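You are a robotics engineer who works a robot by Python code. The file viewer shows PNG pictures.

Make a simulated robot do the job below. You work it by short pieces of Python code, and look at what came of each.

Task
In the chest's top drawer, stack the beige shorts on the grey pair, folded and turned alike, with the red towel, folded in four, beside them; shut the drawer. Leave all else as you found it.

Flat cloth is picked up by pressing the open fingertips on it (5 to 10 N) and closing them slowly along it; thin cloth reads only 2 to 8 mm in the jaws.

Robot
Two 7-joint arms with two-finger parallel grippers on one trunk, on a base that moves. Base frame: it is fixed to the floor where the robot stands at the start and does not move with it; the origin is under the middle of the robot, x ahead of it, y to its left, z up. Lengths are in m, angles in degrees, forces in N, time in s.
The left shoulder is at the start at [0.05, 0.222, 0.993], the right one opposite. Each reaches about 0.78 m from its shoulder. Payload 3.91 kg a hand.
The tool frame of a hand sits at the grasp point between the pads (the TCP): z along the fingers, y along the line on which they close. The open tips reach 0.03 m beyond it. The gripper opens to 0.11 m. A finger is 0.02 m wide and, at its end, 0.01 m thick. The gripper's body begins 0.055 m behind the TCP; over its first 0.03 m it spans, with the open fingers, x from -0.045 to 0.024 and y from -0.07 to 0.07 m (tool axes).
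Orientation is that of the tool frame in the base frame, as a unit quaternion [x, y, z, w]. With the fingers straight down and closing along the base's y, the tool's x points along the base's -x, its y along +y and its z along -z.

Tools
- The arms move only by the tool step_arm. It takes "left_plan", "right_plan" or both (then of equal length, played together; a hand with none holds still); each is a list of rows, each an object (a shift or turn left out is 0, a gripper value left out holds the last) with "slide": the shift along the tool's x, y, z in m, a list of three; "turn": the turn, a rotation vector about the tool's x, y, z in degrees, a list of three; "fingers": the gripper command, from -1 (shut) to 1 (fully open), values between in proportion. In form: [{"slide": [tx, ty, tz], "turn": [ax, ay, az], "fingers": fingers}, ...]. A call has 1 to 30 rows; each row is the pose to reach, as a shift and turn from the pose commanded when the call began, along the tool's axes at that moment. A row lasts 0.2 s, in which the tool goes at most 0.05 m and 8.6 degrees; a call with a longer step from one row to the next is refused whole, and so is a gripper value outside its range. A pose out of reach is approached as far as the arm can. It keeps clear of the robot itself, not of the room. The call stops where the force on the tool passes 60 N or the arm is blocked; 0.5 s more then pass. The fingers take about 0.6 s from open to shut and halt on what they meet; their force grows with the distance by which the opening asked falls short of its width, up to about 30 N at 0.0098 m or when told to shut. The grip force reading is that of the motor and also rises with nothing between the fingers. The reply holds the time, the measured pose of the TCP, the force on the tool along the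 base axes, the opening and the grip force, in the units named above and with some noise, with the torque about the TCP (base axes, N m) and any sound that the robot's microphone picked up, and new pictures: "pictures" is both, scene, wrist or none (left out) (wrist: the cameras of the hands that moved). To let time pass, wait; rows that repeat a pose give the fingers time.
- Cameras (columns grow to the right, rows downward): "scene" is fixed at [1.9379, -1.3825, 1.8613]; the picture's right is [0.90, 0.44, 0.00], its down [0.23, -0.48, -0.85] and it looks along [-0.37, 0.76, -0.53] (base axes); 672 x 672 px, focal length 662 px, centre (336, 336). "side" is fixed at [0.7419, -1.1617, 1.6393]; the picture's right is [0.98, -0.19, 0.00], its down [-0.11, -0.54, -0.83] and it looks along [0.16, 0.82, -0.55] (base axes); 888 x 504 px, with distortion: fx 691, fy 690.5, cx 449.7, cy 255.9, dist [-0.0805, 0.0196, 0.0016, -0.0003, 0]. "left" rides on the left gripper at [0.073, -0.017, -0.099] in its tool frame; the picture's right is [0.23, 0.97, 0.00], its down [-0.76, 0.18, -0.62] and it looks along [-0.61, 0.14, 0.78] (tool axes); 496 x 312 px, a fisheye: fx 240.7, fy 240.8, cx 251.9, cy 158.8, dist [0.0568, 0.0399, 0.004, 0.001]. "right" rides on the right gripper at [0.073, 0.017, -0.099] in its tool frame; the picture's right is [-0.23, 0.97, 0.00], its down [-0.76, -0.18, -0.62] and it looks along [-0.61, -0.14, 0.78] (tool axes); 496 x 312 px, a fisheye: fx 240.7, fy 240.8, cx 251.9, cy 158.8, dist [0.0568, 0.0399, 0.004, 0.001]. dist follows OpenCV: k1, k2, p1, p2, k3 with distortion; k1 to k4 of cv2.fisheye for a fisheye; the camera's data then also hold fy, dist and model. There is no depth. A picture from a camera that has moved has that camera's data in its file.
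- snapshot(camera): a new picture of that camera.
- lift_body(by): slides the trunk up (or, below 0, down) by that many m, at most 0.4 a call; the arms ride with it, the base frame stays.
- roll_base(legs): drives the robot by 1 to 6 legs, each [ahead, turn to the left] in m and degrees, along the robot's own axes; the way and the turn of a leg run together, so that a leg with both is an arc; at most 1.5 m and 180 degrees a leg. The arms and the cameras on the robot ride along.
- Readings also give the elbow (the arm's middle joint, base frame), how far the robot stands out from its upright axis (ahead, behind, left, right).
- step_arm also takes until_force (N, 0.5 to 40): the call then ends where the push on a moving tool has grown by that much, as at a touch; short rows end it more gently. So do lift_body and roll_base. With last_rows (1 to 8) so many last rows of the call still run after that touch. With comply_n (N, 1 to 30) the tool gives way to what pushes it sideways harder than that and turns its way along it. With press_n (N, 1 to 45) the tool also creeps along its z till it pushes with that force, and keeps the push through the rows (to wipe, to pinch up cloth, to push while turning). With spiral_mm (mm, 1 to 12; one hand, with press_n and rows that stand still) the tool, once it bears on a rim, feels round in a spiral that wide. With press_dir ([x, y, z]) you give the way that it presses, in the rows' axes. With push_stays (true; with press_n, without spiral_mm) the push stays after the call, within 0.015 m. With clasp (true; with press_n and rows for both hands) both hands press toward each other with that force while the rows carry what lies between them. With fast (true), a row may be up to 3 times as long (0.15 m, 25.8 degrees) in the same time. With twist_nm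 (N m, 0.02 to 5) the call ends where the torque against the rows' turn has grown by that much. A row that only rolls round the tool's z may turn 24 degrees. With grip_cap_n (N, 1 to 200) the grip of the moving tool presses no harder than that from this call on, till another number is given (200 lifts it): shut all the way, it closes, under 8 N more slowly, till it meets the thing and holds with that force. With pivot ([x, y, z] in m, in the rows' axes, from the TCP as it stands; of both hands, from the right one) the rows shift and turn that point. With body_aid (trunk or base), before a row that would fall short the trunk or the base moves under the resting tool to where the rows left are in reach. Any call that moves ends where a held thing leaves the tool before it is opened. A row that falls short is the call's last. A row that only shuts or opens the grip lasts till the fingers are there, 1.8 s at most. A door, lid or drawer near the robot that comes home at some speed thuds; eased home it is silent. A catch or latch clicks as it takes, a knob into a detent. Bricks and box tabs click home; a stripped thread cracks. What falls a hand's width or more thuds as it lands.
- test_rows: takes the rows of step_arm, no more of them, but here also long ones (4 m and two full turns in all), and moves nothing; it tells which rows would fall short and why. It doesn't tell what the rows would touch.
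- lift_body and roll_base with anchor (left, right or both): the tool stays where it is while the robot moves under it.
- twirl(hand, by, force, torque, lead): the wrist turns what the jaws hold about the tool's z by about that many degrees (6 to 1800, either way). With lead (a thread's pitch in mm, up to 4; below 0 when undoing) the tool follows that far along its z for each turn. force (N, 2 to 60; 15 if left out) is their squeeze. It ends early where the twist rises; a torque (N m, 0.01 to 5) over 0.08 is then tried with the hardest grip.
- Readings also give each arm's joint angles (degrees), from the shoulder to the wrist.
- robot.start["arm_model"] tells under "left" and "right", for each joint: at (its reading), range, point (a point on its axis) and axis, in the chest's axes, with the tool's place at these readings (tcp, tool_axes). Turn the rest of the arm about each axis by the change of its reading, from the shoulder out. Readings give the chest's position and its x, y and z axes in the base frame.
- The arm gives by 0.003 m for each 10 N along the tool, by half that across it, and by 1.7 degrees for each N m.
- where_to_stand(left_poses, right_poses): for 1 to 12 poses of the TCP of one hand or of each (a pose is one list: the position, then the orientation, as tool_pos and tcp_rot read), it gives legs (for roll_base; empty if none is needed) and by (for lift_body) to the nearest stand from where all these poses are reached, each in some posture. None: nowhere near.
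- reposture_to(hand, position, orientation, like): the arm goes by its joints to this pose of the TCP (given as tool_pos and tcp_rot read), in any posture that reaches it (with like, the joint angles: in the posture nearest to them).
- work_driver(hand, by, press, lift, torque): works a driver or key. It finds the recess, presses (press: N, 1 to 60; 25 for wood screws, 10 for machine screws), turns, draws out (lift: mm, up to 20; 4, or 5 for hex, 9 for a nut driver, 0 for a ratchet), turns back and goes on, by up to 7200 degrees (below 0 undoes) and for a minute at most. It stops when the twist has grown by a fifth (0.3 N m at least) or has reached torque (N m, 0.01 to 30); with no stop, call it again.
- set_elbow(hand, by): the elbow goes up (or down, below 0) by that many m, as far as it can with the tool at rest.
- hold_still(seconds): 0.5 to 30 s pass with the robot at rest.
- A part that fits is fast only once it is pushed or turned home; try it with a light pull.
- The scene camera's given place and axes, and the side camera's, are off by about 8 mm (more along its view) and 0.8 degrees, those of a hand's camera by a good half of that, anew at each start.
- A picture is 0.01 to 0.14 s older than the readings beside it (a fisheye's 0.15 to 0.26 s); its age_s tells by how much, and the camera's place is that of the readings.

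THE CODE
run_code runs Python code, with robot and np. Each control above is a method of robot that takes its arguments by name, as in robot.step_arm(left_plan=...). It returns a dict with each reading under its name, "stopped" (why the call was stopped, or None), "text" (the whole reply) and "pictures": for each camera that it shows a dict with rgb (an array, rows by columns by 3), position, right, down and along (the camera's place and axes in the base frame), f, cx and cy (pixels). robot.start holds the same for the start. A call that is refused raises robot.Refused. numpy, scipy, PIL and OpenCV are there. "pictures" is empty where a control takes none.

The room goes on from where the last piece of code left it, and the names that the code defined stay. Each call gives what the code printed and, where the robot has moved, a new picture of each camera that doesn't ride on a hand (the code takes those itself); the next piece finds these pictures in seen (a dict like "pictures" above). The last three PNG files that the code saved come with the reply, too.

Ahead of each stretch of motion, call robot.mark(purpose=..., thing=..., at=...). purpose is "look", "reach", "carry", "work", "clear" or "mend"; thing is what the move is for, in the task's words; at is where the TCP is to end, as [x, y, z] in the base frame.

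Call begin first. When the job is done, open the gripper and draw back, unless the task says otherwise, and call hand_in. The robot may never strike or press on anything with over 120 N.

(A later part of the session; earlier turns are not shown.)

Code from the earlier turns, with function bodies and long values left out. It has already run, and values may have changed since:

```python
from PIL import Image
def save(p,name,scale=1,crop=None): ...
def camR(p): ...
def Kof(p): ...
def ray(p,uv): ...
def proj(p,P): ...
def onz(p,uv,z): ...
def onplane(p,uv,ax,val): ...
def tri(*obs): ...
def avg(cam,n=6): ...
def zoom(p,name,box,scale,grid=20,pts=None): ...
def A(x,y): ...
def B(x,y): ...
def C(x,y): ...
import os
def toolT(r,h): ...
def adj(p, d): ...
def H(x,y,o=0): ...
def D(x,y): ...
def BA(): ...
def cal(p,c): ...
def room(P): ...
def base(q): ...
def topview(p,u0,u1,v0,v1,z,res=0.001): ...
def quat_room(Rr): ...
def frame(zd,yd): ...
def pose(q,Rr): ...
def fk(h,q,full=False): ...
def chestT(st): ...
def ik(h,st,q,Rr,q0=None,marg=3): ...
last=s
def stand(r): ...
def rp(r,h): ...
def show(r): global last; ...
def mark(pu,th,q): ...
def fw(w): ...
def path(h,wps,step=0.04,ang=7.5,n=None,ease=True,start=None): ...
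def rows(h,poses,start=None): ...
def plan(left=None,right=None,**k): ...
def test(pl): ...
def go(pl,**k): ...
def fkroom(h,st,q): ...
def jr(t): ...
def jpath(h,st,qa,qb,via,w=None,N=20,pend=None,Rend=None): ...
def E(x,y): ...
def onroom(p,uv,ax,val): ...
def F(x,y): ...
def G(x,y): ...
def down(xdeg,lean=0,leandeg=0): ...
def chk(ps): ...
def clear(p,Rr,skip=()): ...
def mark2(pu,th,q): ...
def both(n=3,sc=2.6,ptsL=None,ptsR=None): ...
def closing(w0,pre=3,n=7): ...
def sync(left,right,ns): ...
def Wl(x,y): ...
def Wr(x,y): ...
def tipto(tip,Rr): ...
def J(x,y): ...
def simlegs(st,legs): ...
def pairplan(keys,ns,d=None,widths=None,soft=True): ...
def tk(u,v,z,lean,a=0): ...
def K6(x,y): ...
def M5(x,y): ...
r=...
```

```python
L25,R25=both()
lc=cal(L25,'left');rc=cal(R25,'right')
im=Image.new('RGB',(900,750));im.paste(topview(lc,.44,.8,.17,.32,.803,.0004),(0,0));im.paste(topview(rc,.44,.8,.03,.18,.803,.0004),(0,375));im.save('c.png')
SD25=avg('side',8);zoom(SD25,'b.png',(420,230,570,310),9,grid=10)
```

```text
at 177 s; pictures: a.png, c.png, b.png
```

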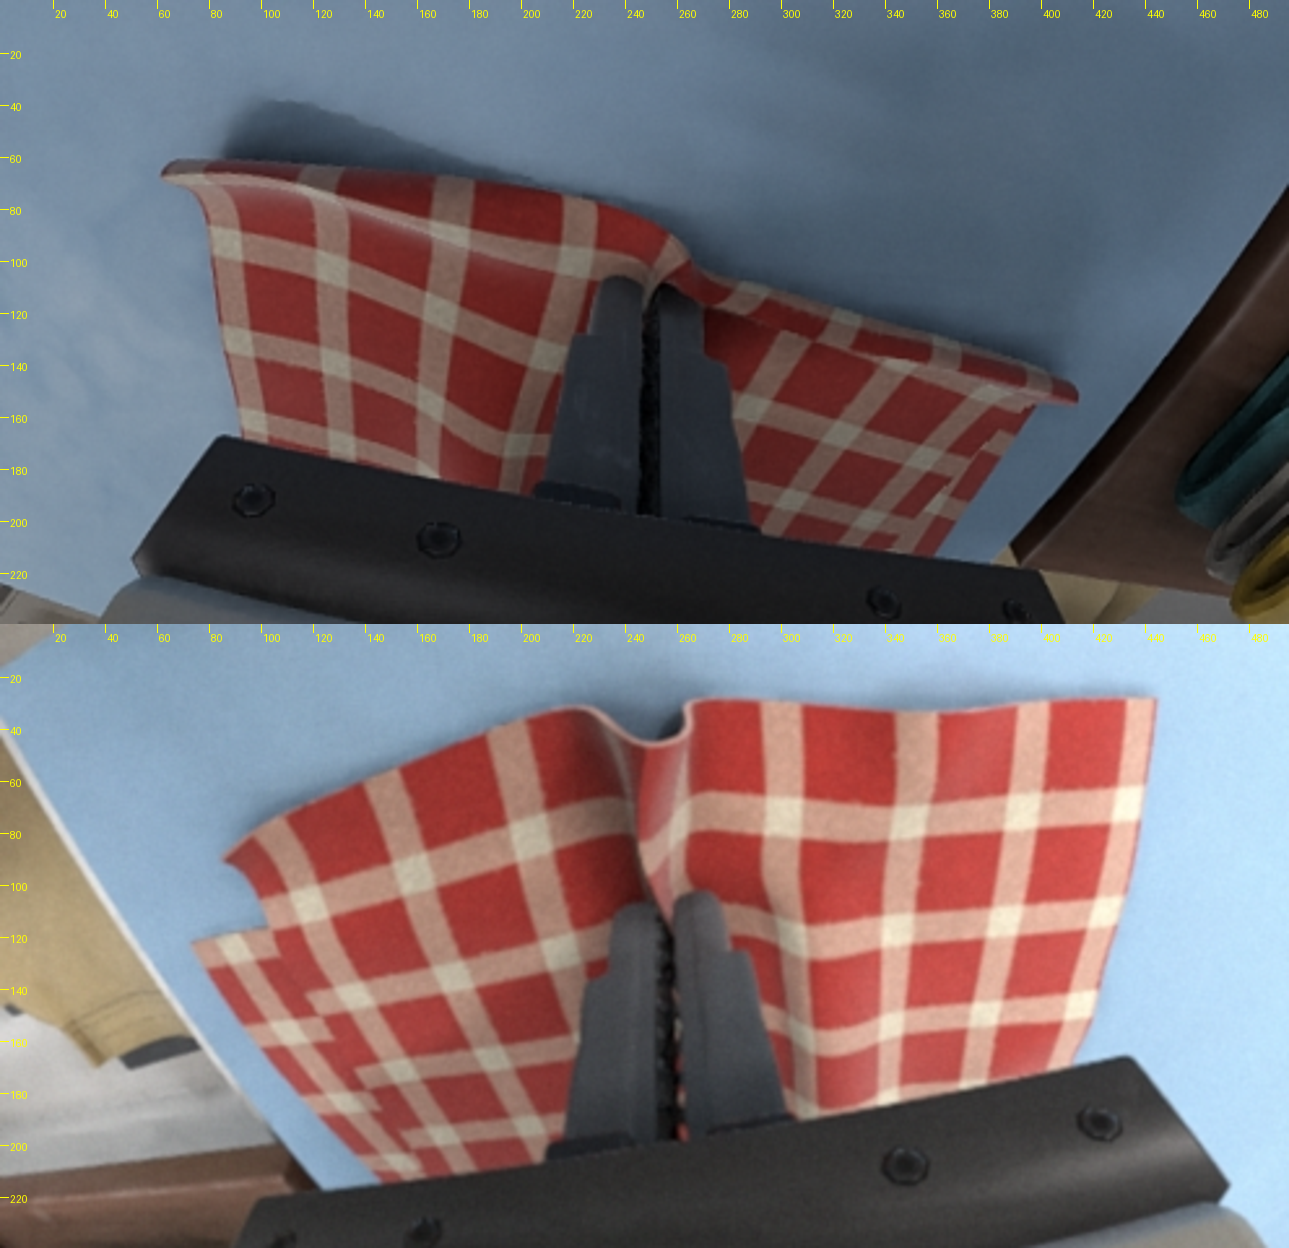

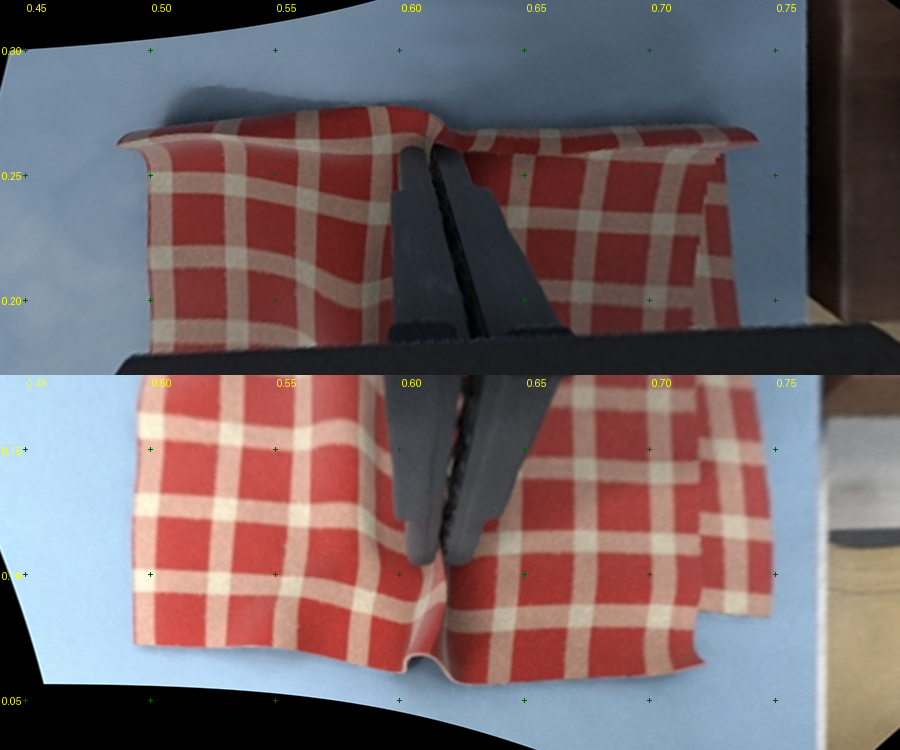

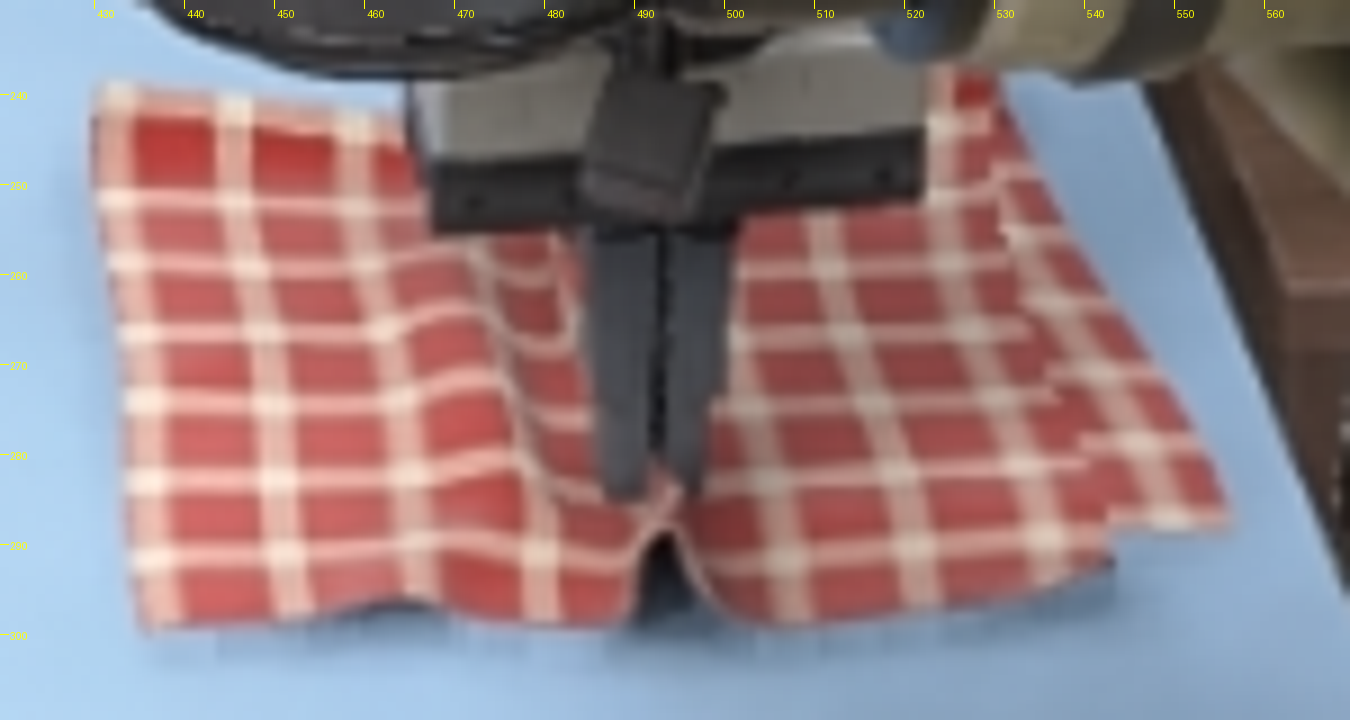

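```python
mark('mend',"the red towel",[.6165,.112,.833])
op=[{'slide':[0,0,0]}]*2+[{'slide':[0,0,0],'fingers':fw(w)} for w in(.025,.05,.078)]
r=go({'left_plan':op,'right_plan':op},press_n=5)
L25,R25=both()
lc=cal(L25,'left');rc=cal(R25,'right')
im=Image.new('RGB',(900,750));im.paste(topview(lc,.44,.8,.17,.32,.803,.0004),(0,0));im.paste(topview(rc,.44,.8,.03,.18,.803,.0004),(0,375));im.save('c.png')
SD25=avg('side',6);zoom(SD25,'b.png',(415,230,570,310),9,grid=10)
```

```text
t 183.4 stopped None stand (np.float64(0.7415), np.float64(-0.2738), np.float64(94.97), 1.2036)
left [0.6129 0.2514 0.832 ] z [ 0.  0. -1.] y [1.   0.04 0.  ] F [ 0.6 -0.7  6.5] w 0.078 g 0.0 q [  74.   11.  -99.   54.   84.  -71. -138.]
right [0.6169 0.1117 0.8327] z [ 0.  0. -1.] y [-1.   -0.03  0.  ] F [-1.4  0.5  4.4] w 0.0781 g 0.0 q [ 67.  -4. -96.  70.  70. -78.  81.]
["left joints allow a turn about the tool's z of: [30.0, -310.0]", "right joints allow a turn about the tool's z of: [120.0, -250.0]", 'stops so far: 1']
at 183 s; pictures: scene, side, a.png, c.png, b.png
```

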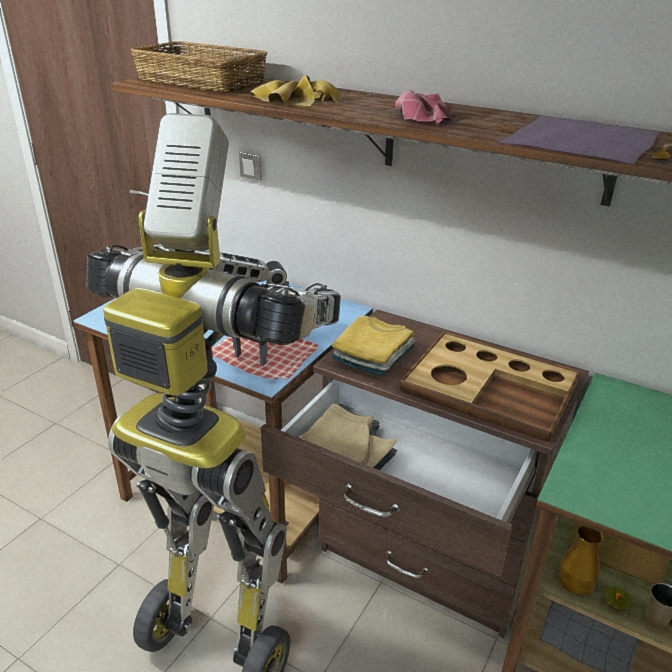

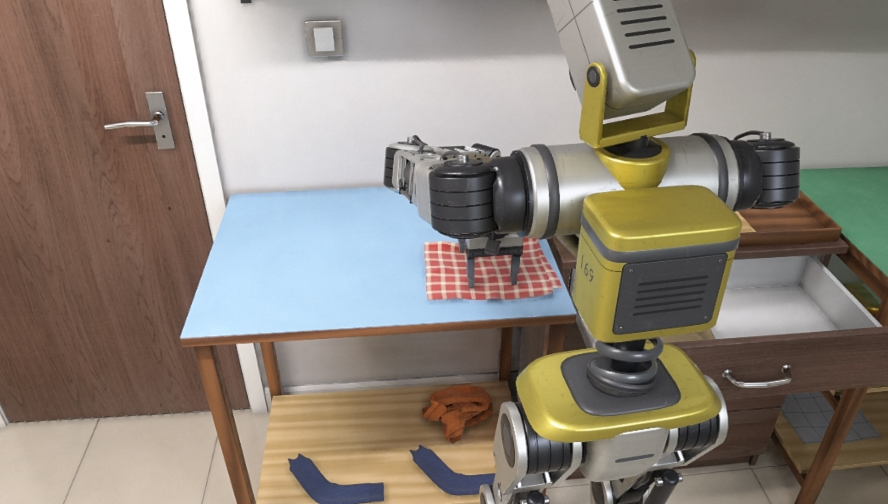

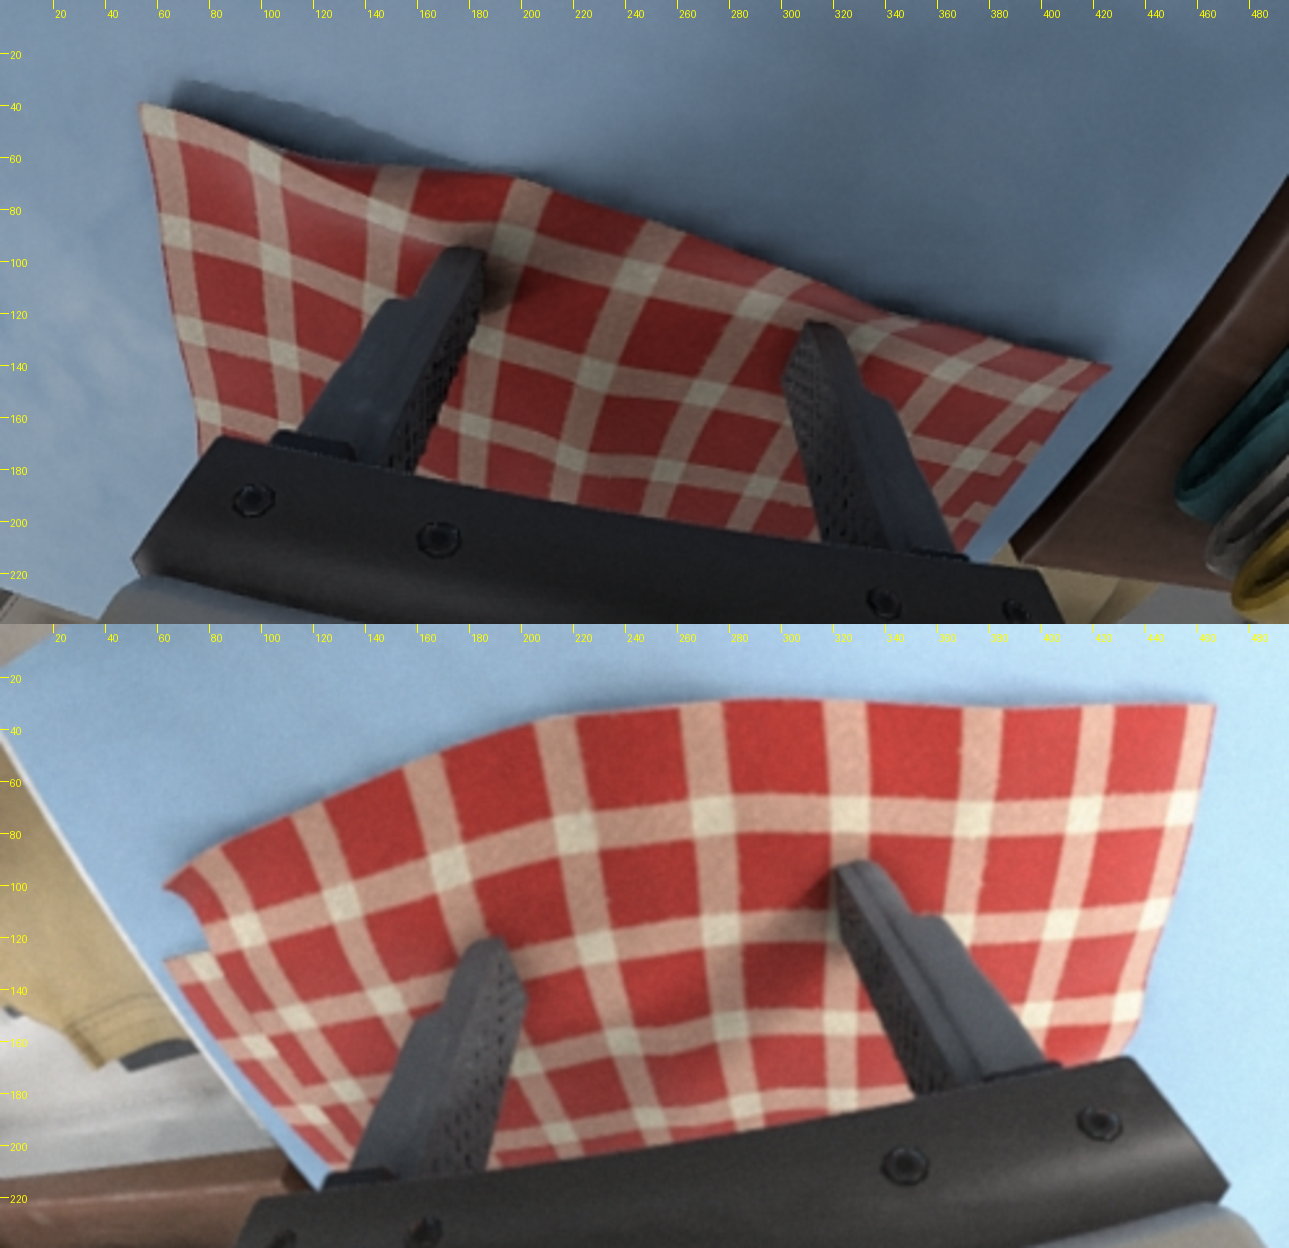

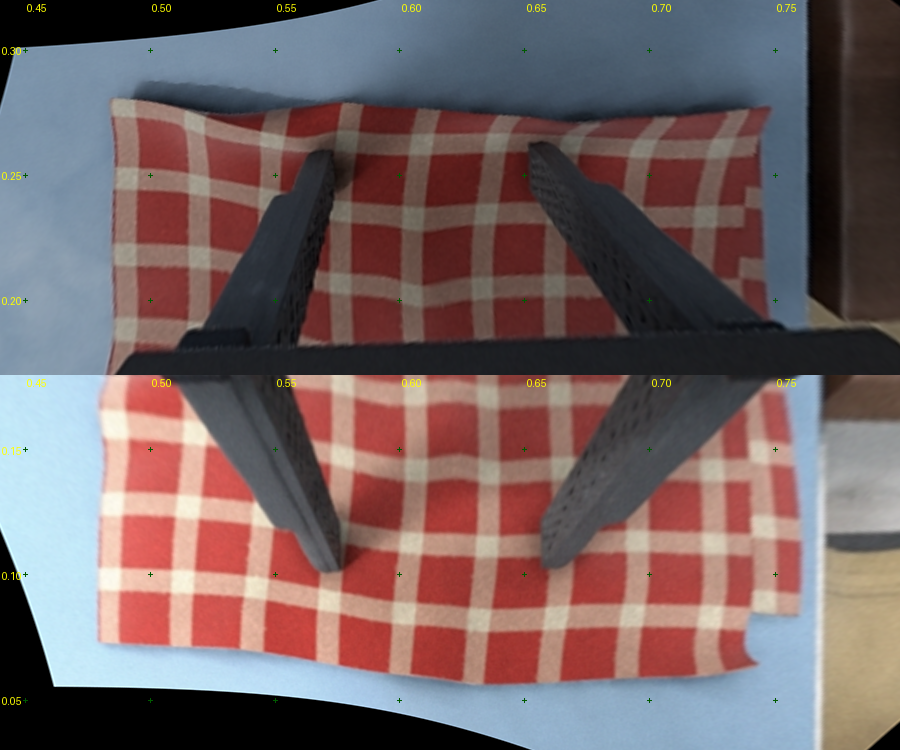

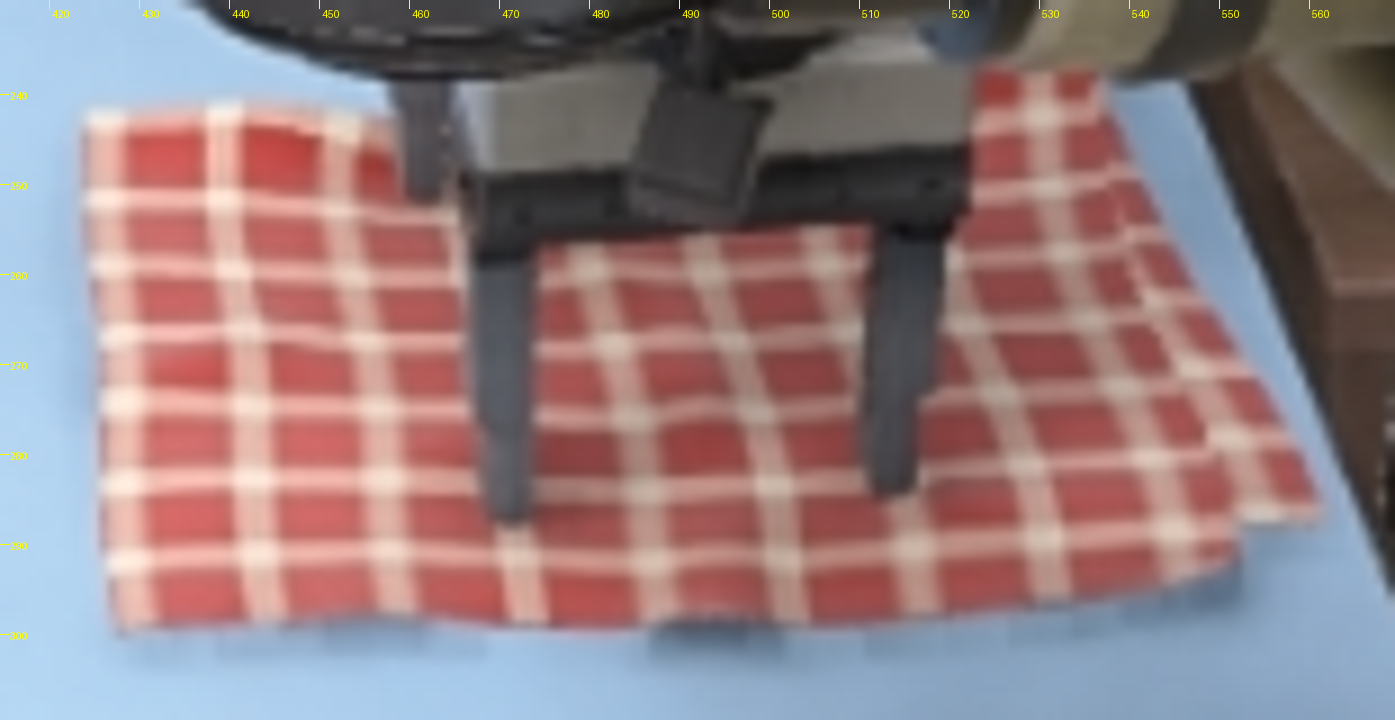

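```python
mark('mend',"the red towel",[.6165,.112,.8325])
cl=[{'slide':[0,0,0]}]*2+[{'slide':[0,0,0],'fingers':fw(w)} for w in(.066,.054,.042,.03,.018,0)]
r=go({'left_plan':cl,'right_plan':cl},press_n=8)
L25,R25=both()
lc=cal(L25,'left');rc=cal(R25,'right')
im=Image.new('RGB',(900,750));im.paste(topview(lc,.44,.8,.17,.32,.803,.0004),(0,0));im.paste(topview(rc,.44,.8,.03,.18,.803,.0004),(0,375));im.save('c.png')
SD25=avg('side',6);zoom(SD25,'b.png',(415,230,570,310),9,grid=10)
```

```text
t 192.6 stopped None stand (np.float64(0.7415), np.float64(-0.2738), np.float64(94.97), 1.2035)
left [0.6128 0.2519 0.8329] z [ 0.    0.01 -1.  ] y [1.   0.04 0.  ] F [ 2.1 -1.4  7.6] w 0.0083 g 30.2 q [  74.   12.  -98.   55.   83.  -71. -137.]
right [0.6165 0.1114 0.8325] z [-0.    0.01 -1.  ] y [-1.   -0.04  0.  ] F [-1.1  1.2  8.6] w 0.0093 g 26.8 q [ 67.  -4. -96.  71.  69. -78.  81.]
["left joints allow a turn about the tool's z of: [30.0, -310.0]", "right joints allow a turn about the tool's z of: [120.0, -250.0]", 'stops so far: 1']
at 193 s; pictures: scene, side, a.png, c.png, b.png
```

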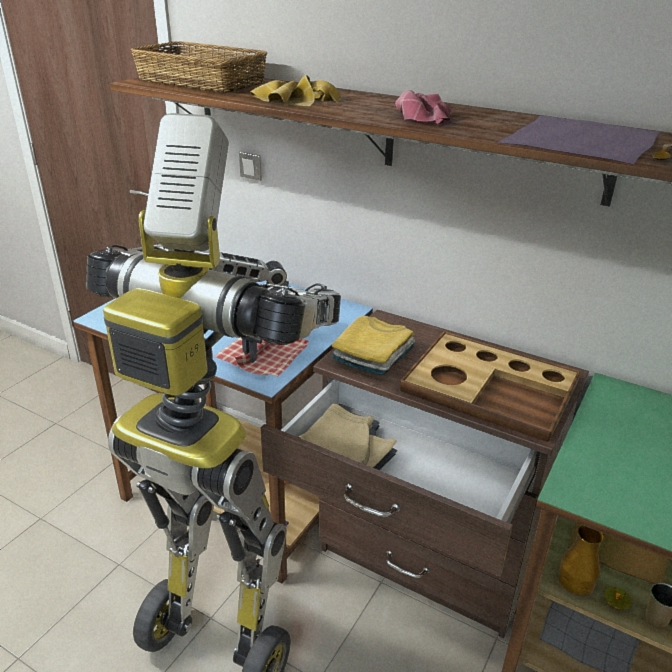

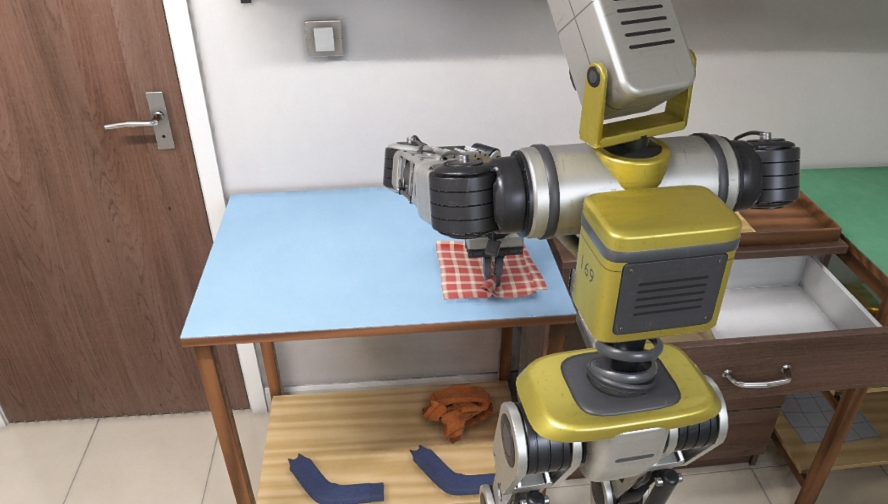

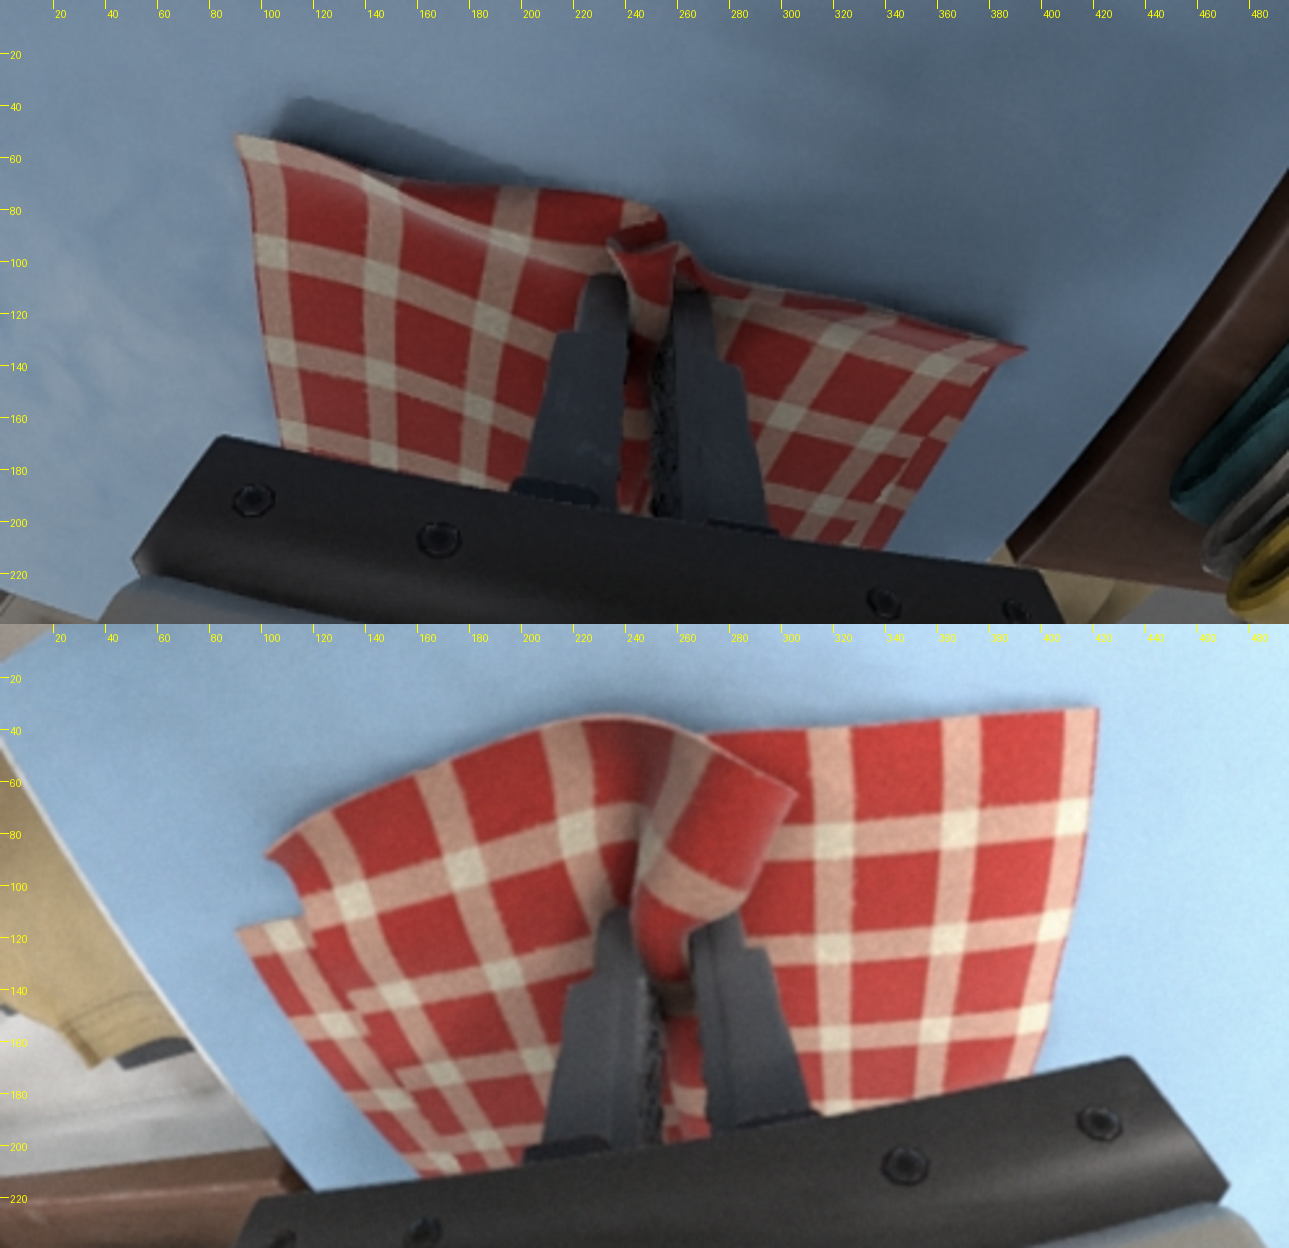

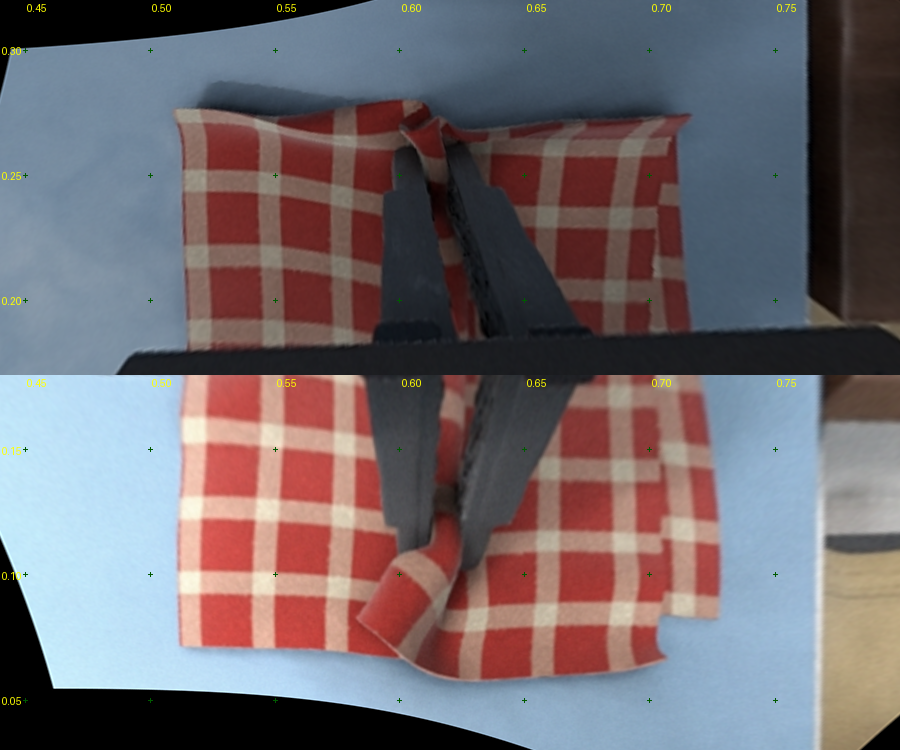

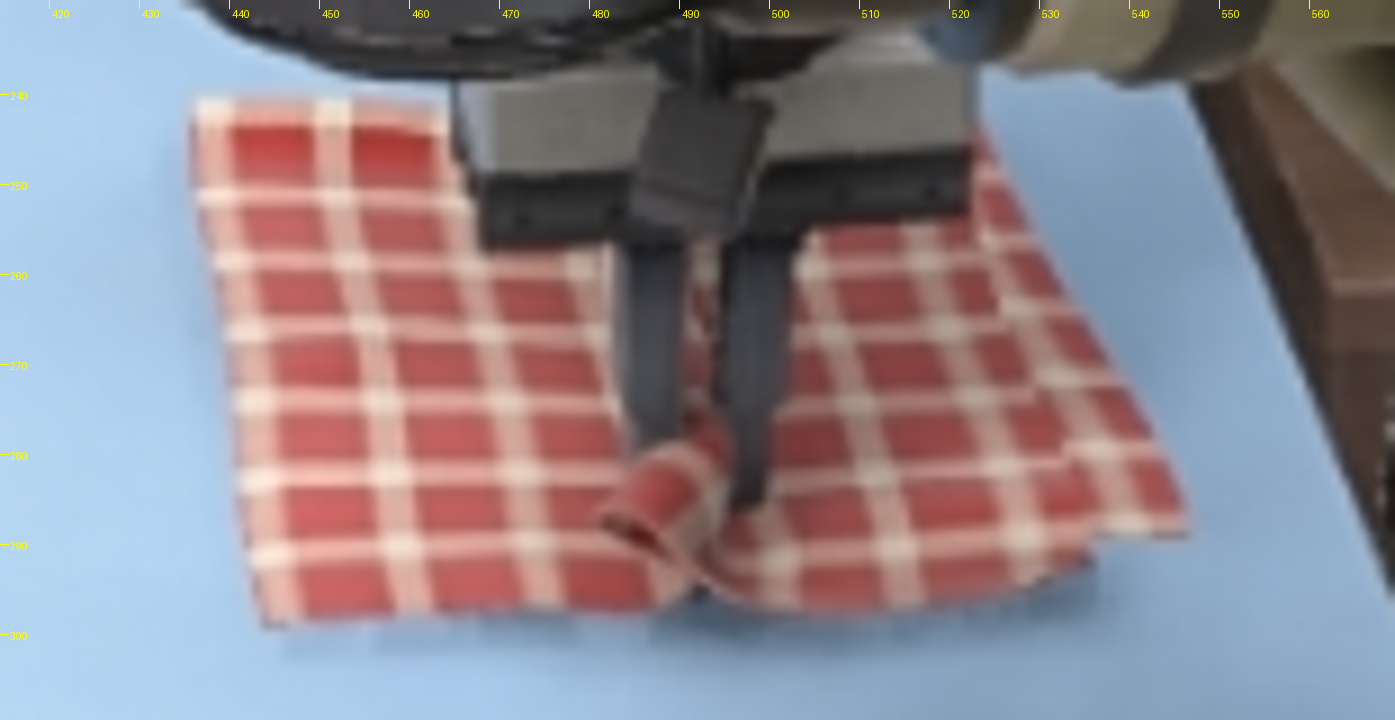

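```python
pl=pairplan([([.62,.182,.985],-86,0),([.735,.165,1.0],5,0)],[8,17]);t=test(pl)
if 'fall short' not in t['text']:
    mark('carry',"the red towel",[.805,.171,1.0]);r=go(pl);L26,R26=both();SC26=avg('scene',3);zoom(SC26,'b.png',(220,240,420,420),5)
```

```text
steps (np.float64(0.028), np.float64(7.9)) (np.float64(0.028), np.float64(7.9)) clear (0.011, 'table') (0.011, 'table')
25 rows: every row is in reach
t 198.1 stopped None stand (np.float64(0.7415), np.float64(-0.2738), np.float64(94.97), 1.2033)
left [0.6649 0.1594 0.9958] z [-0.   -0.01 -1.  ] y [-0.09  1.   -0.01] F [ 0.7  0.2 -0.5] w 0.0073 g 28.2 q [ 90.  20. -93.  92.  90. -88. -17.]
right [0.8049 0.1719 0.997 ] z [ 0.   -0.01 -1.  ] y [ 0.08 -1.    0.01] F [-3.5 -1.9  2. ] w 0.0093 g 27.1 q [ 84.  31. -85.  99.  85. -93. -23.]
["left joints allow a turn about the tool's z of: [150.0, -190.0]", "right joints allow a turn about the tool's z of: [190.0, -150.0]", 'stops so far: 1']
at 198 s; pictures: scene, side, a.png, b.png
```

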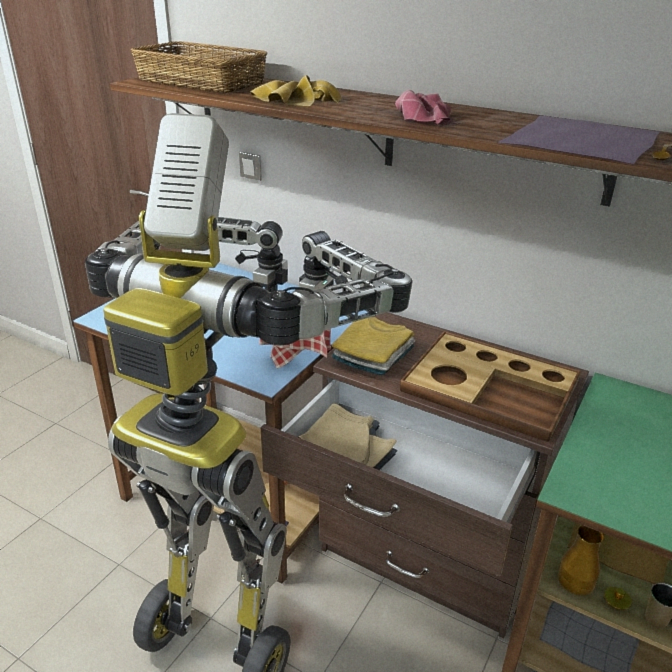

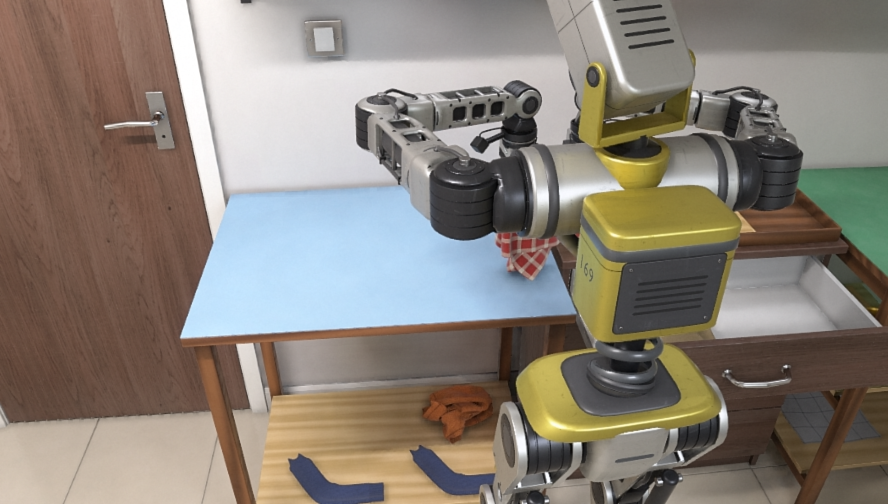

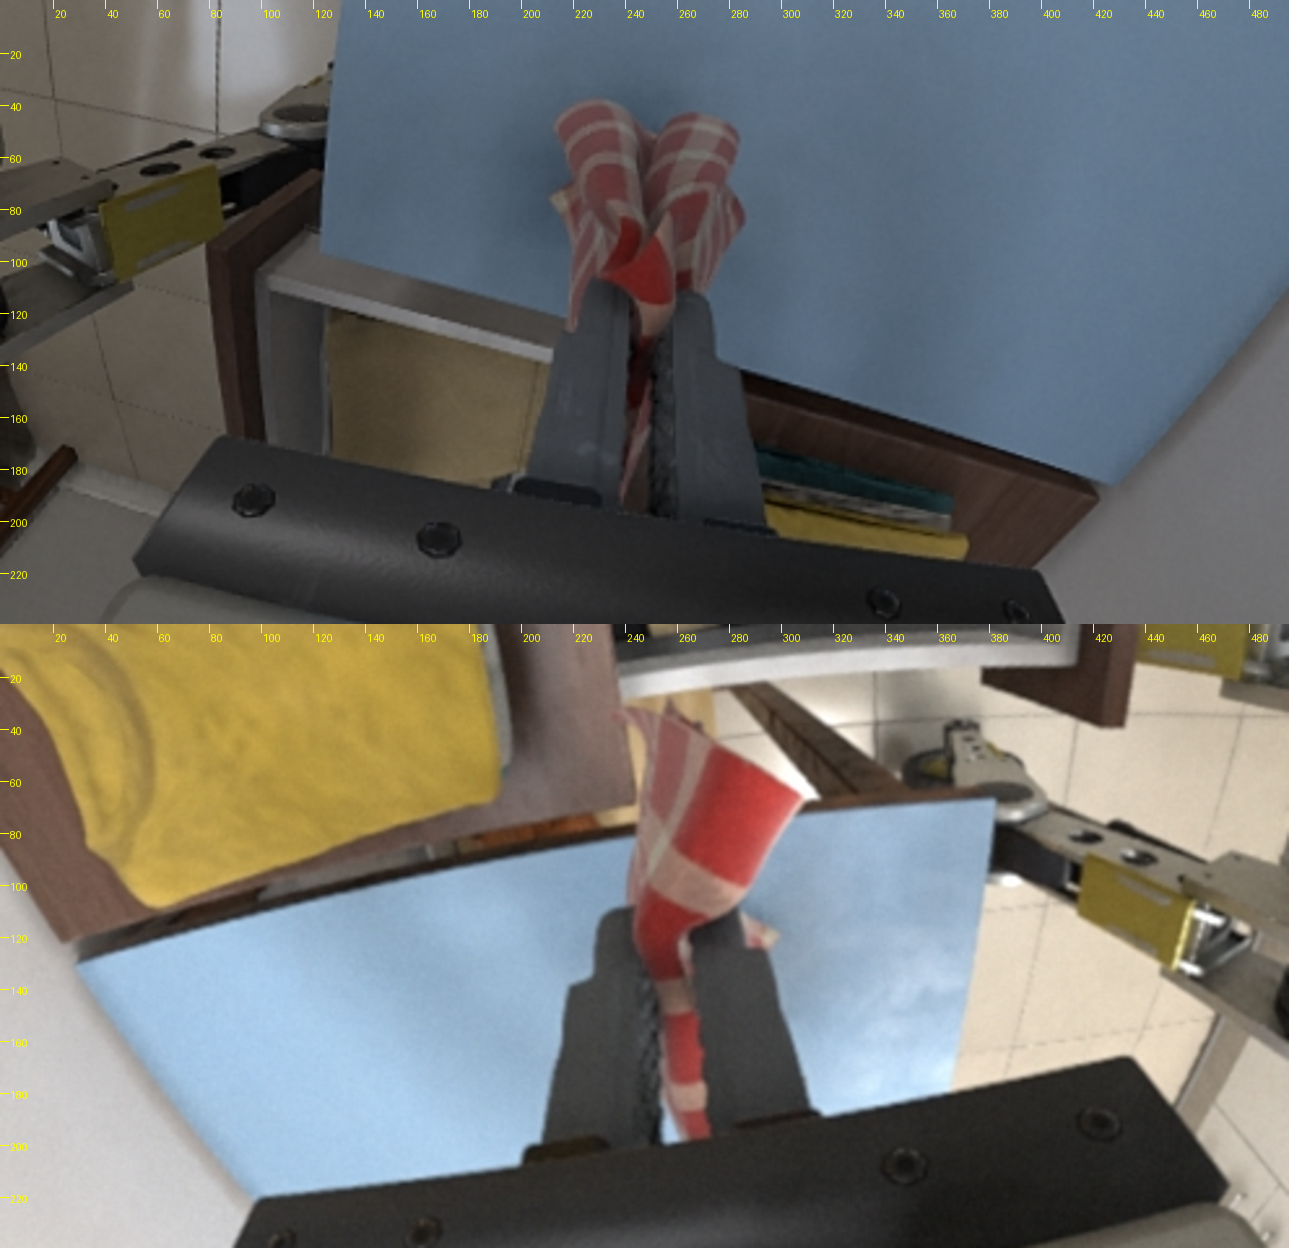

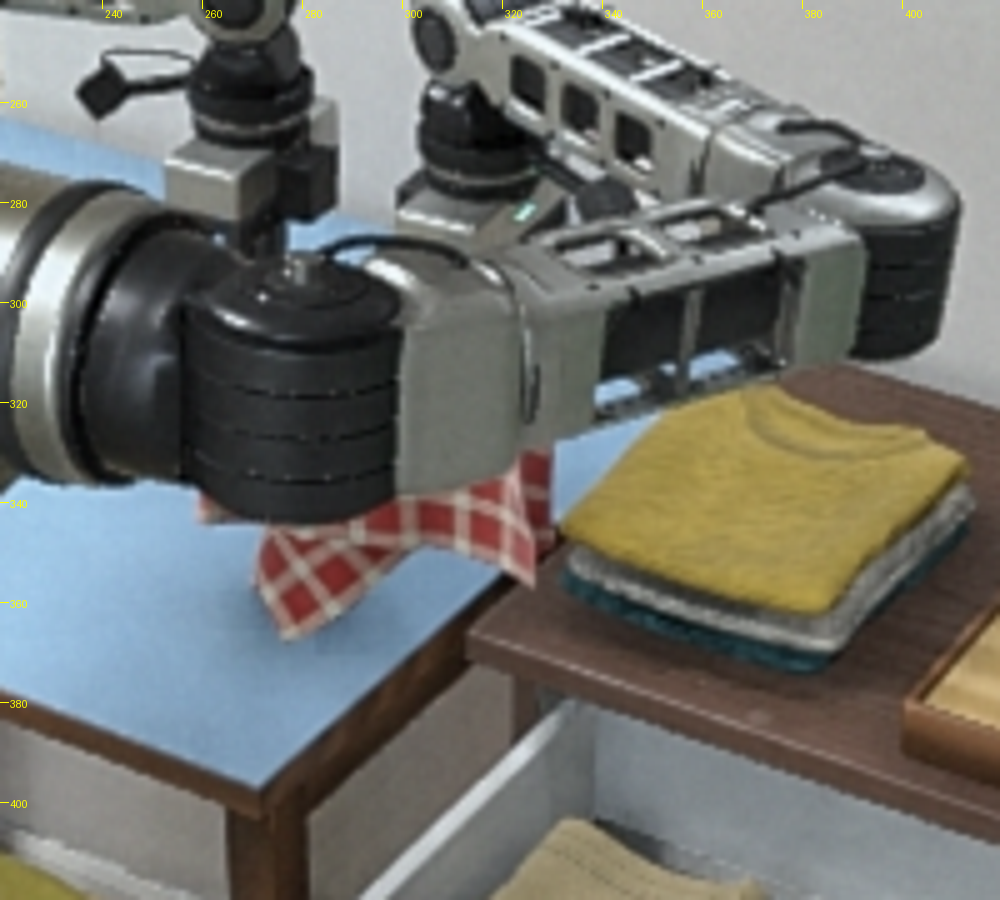

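```python
SD26=avg('side',4);SC26=avg('scene',4);L26=avg('left',4);R26=avg('right',4)
zoom(SD26,'t1.png',(485,220,575,290),9,grid=10);zoom(SC26,'t2.png',(250,320,340,380),9,grid=10)
im=Image.new('RGB',(1620,630));im.paste(Image.open('t1.png'),(0,0));im.paste(Image.open('t2.png'),(810,0));im.save('b.png')
zoom(L26,'t1.png',(200,30,300,205),6);zoom(R26,'t2.png',(220,20,320,205),6)
a=np.clip(np.asarray(Image.open('t1.png')).astype(float)*1.7,0,255).astype(np.uint8)
im=Image.new('RGB',(1200,1110));im.paste(Image.fromarray(a),(0,0));im.paste(Image.open('t2.png'),(600,0));im.save('c.png');os.remove('t1.png');os.remove('t2.png')
print(room(tri((cal(SC26,'scene'),(277.3,367)),(cal(SD26,'side'),(533,280)))[0]))
```

```text
[0.70772459 0.11908531 0.8025    ]
at 198 s; pictures: b.png, c.png
```

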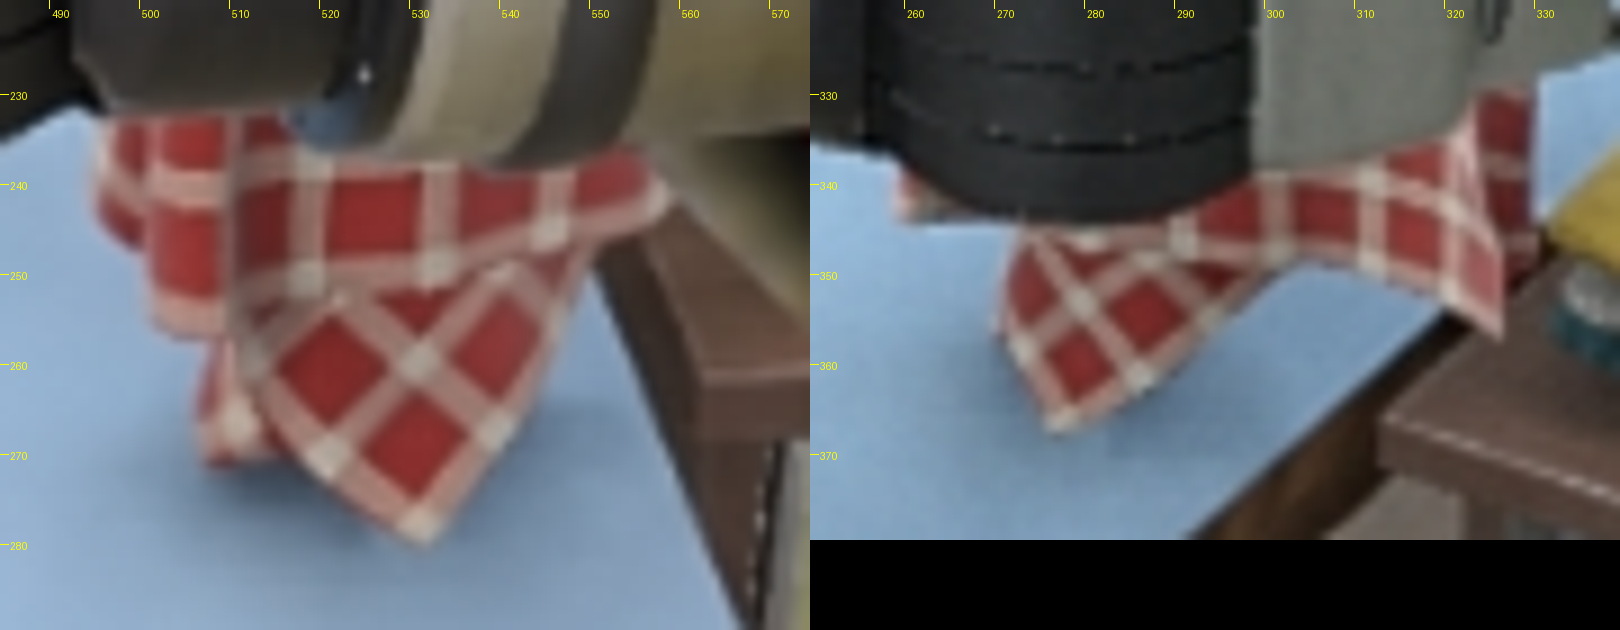

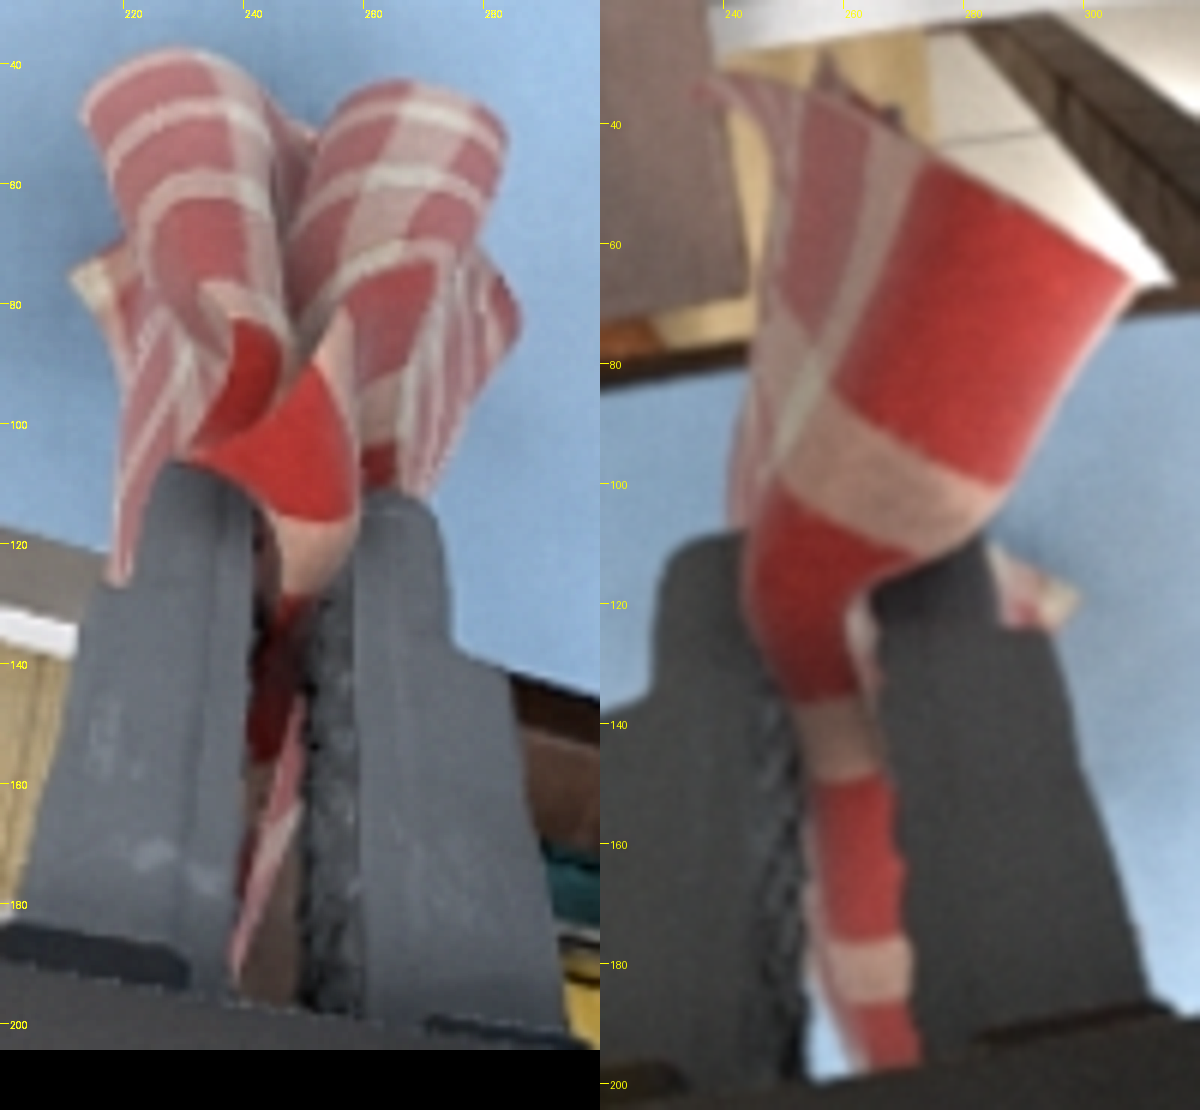

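```python
ps=avg('side',4); pc=avg('scene',4)
from PIL import Image
Image.fromarray(np.uint8(ps['rgb'])).save('s.png'); Image.fromarray(np.uint8(pc['rgb'])).save('c.png')
both()
show(last)
```

```text
t 198.1 stopped None stand (np.float64(0.7415), np.float64(-0.2738), np.float64(94.97), 1.2033)
left [0.6649 0.1594 0.9958] z [-0.   -0.01 -1.  ] y [-0.09  1.   -0.01] F [ 0.7  0.2 -0.5] w 0.0073 g 28.2 q [ 90.  20. -93.  92.  90. -88. -17.]
right [0.8049 0.1719 0.997 ] z [ 0.   -0.01 -1.  ] y [ 0.08 -1.    0.01] F [-3.5 -1.9  2. ] w 0.0093 g 27.1 q [ 84.  31. -85.  99.  85. -93. -23.]
["left joints allow a turn about the tool's z of: [150.0, -190.0]", "right joints allow a turn about the tool's z of: [190.0, -150.0]", 'stops so far: 1']
at 198 s; pictures: s.png, c.png, a.png
```

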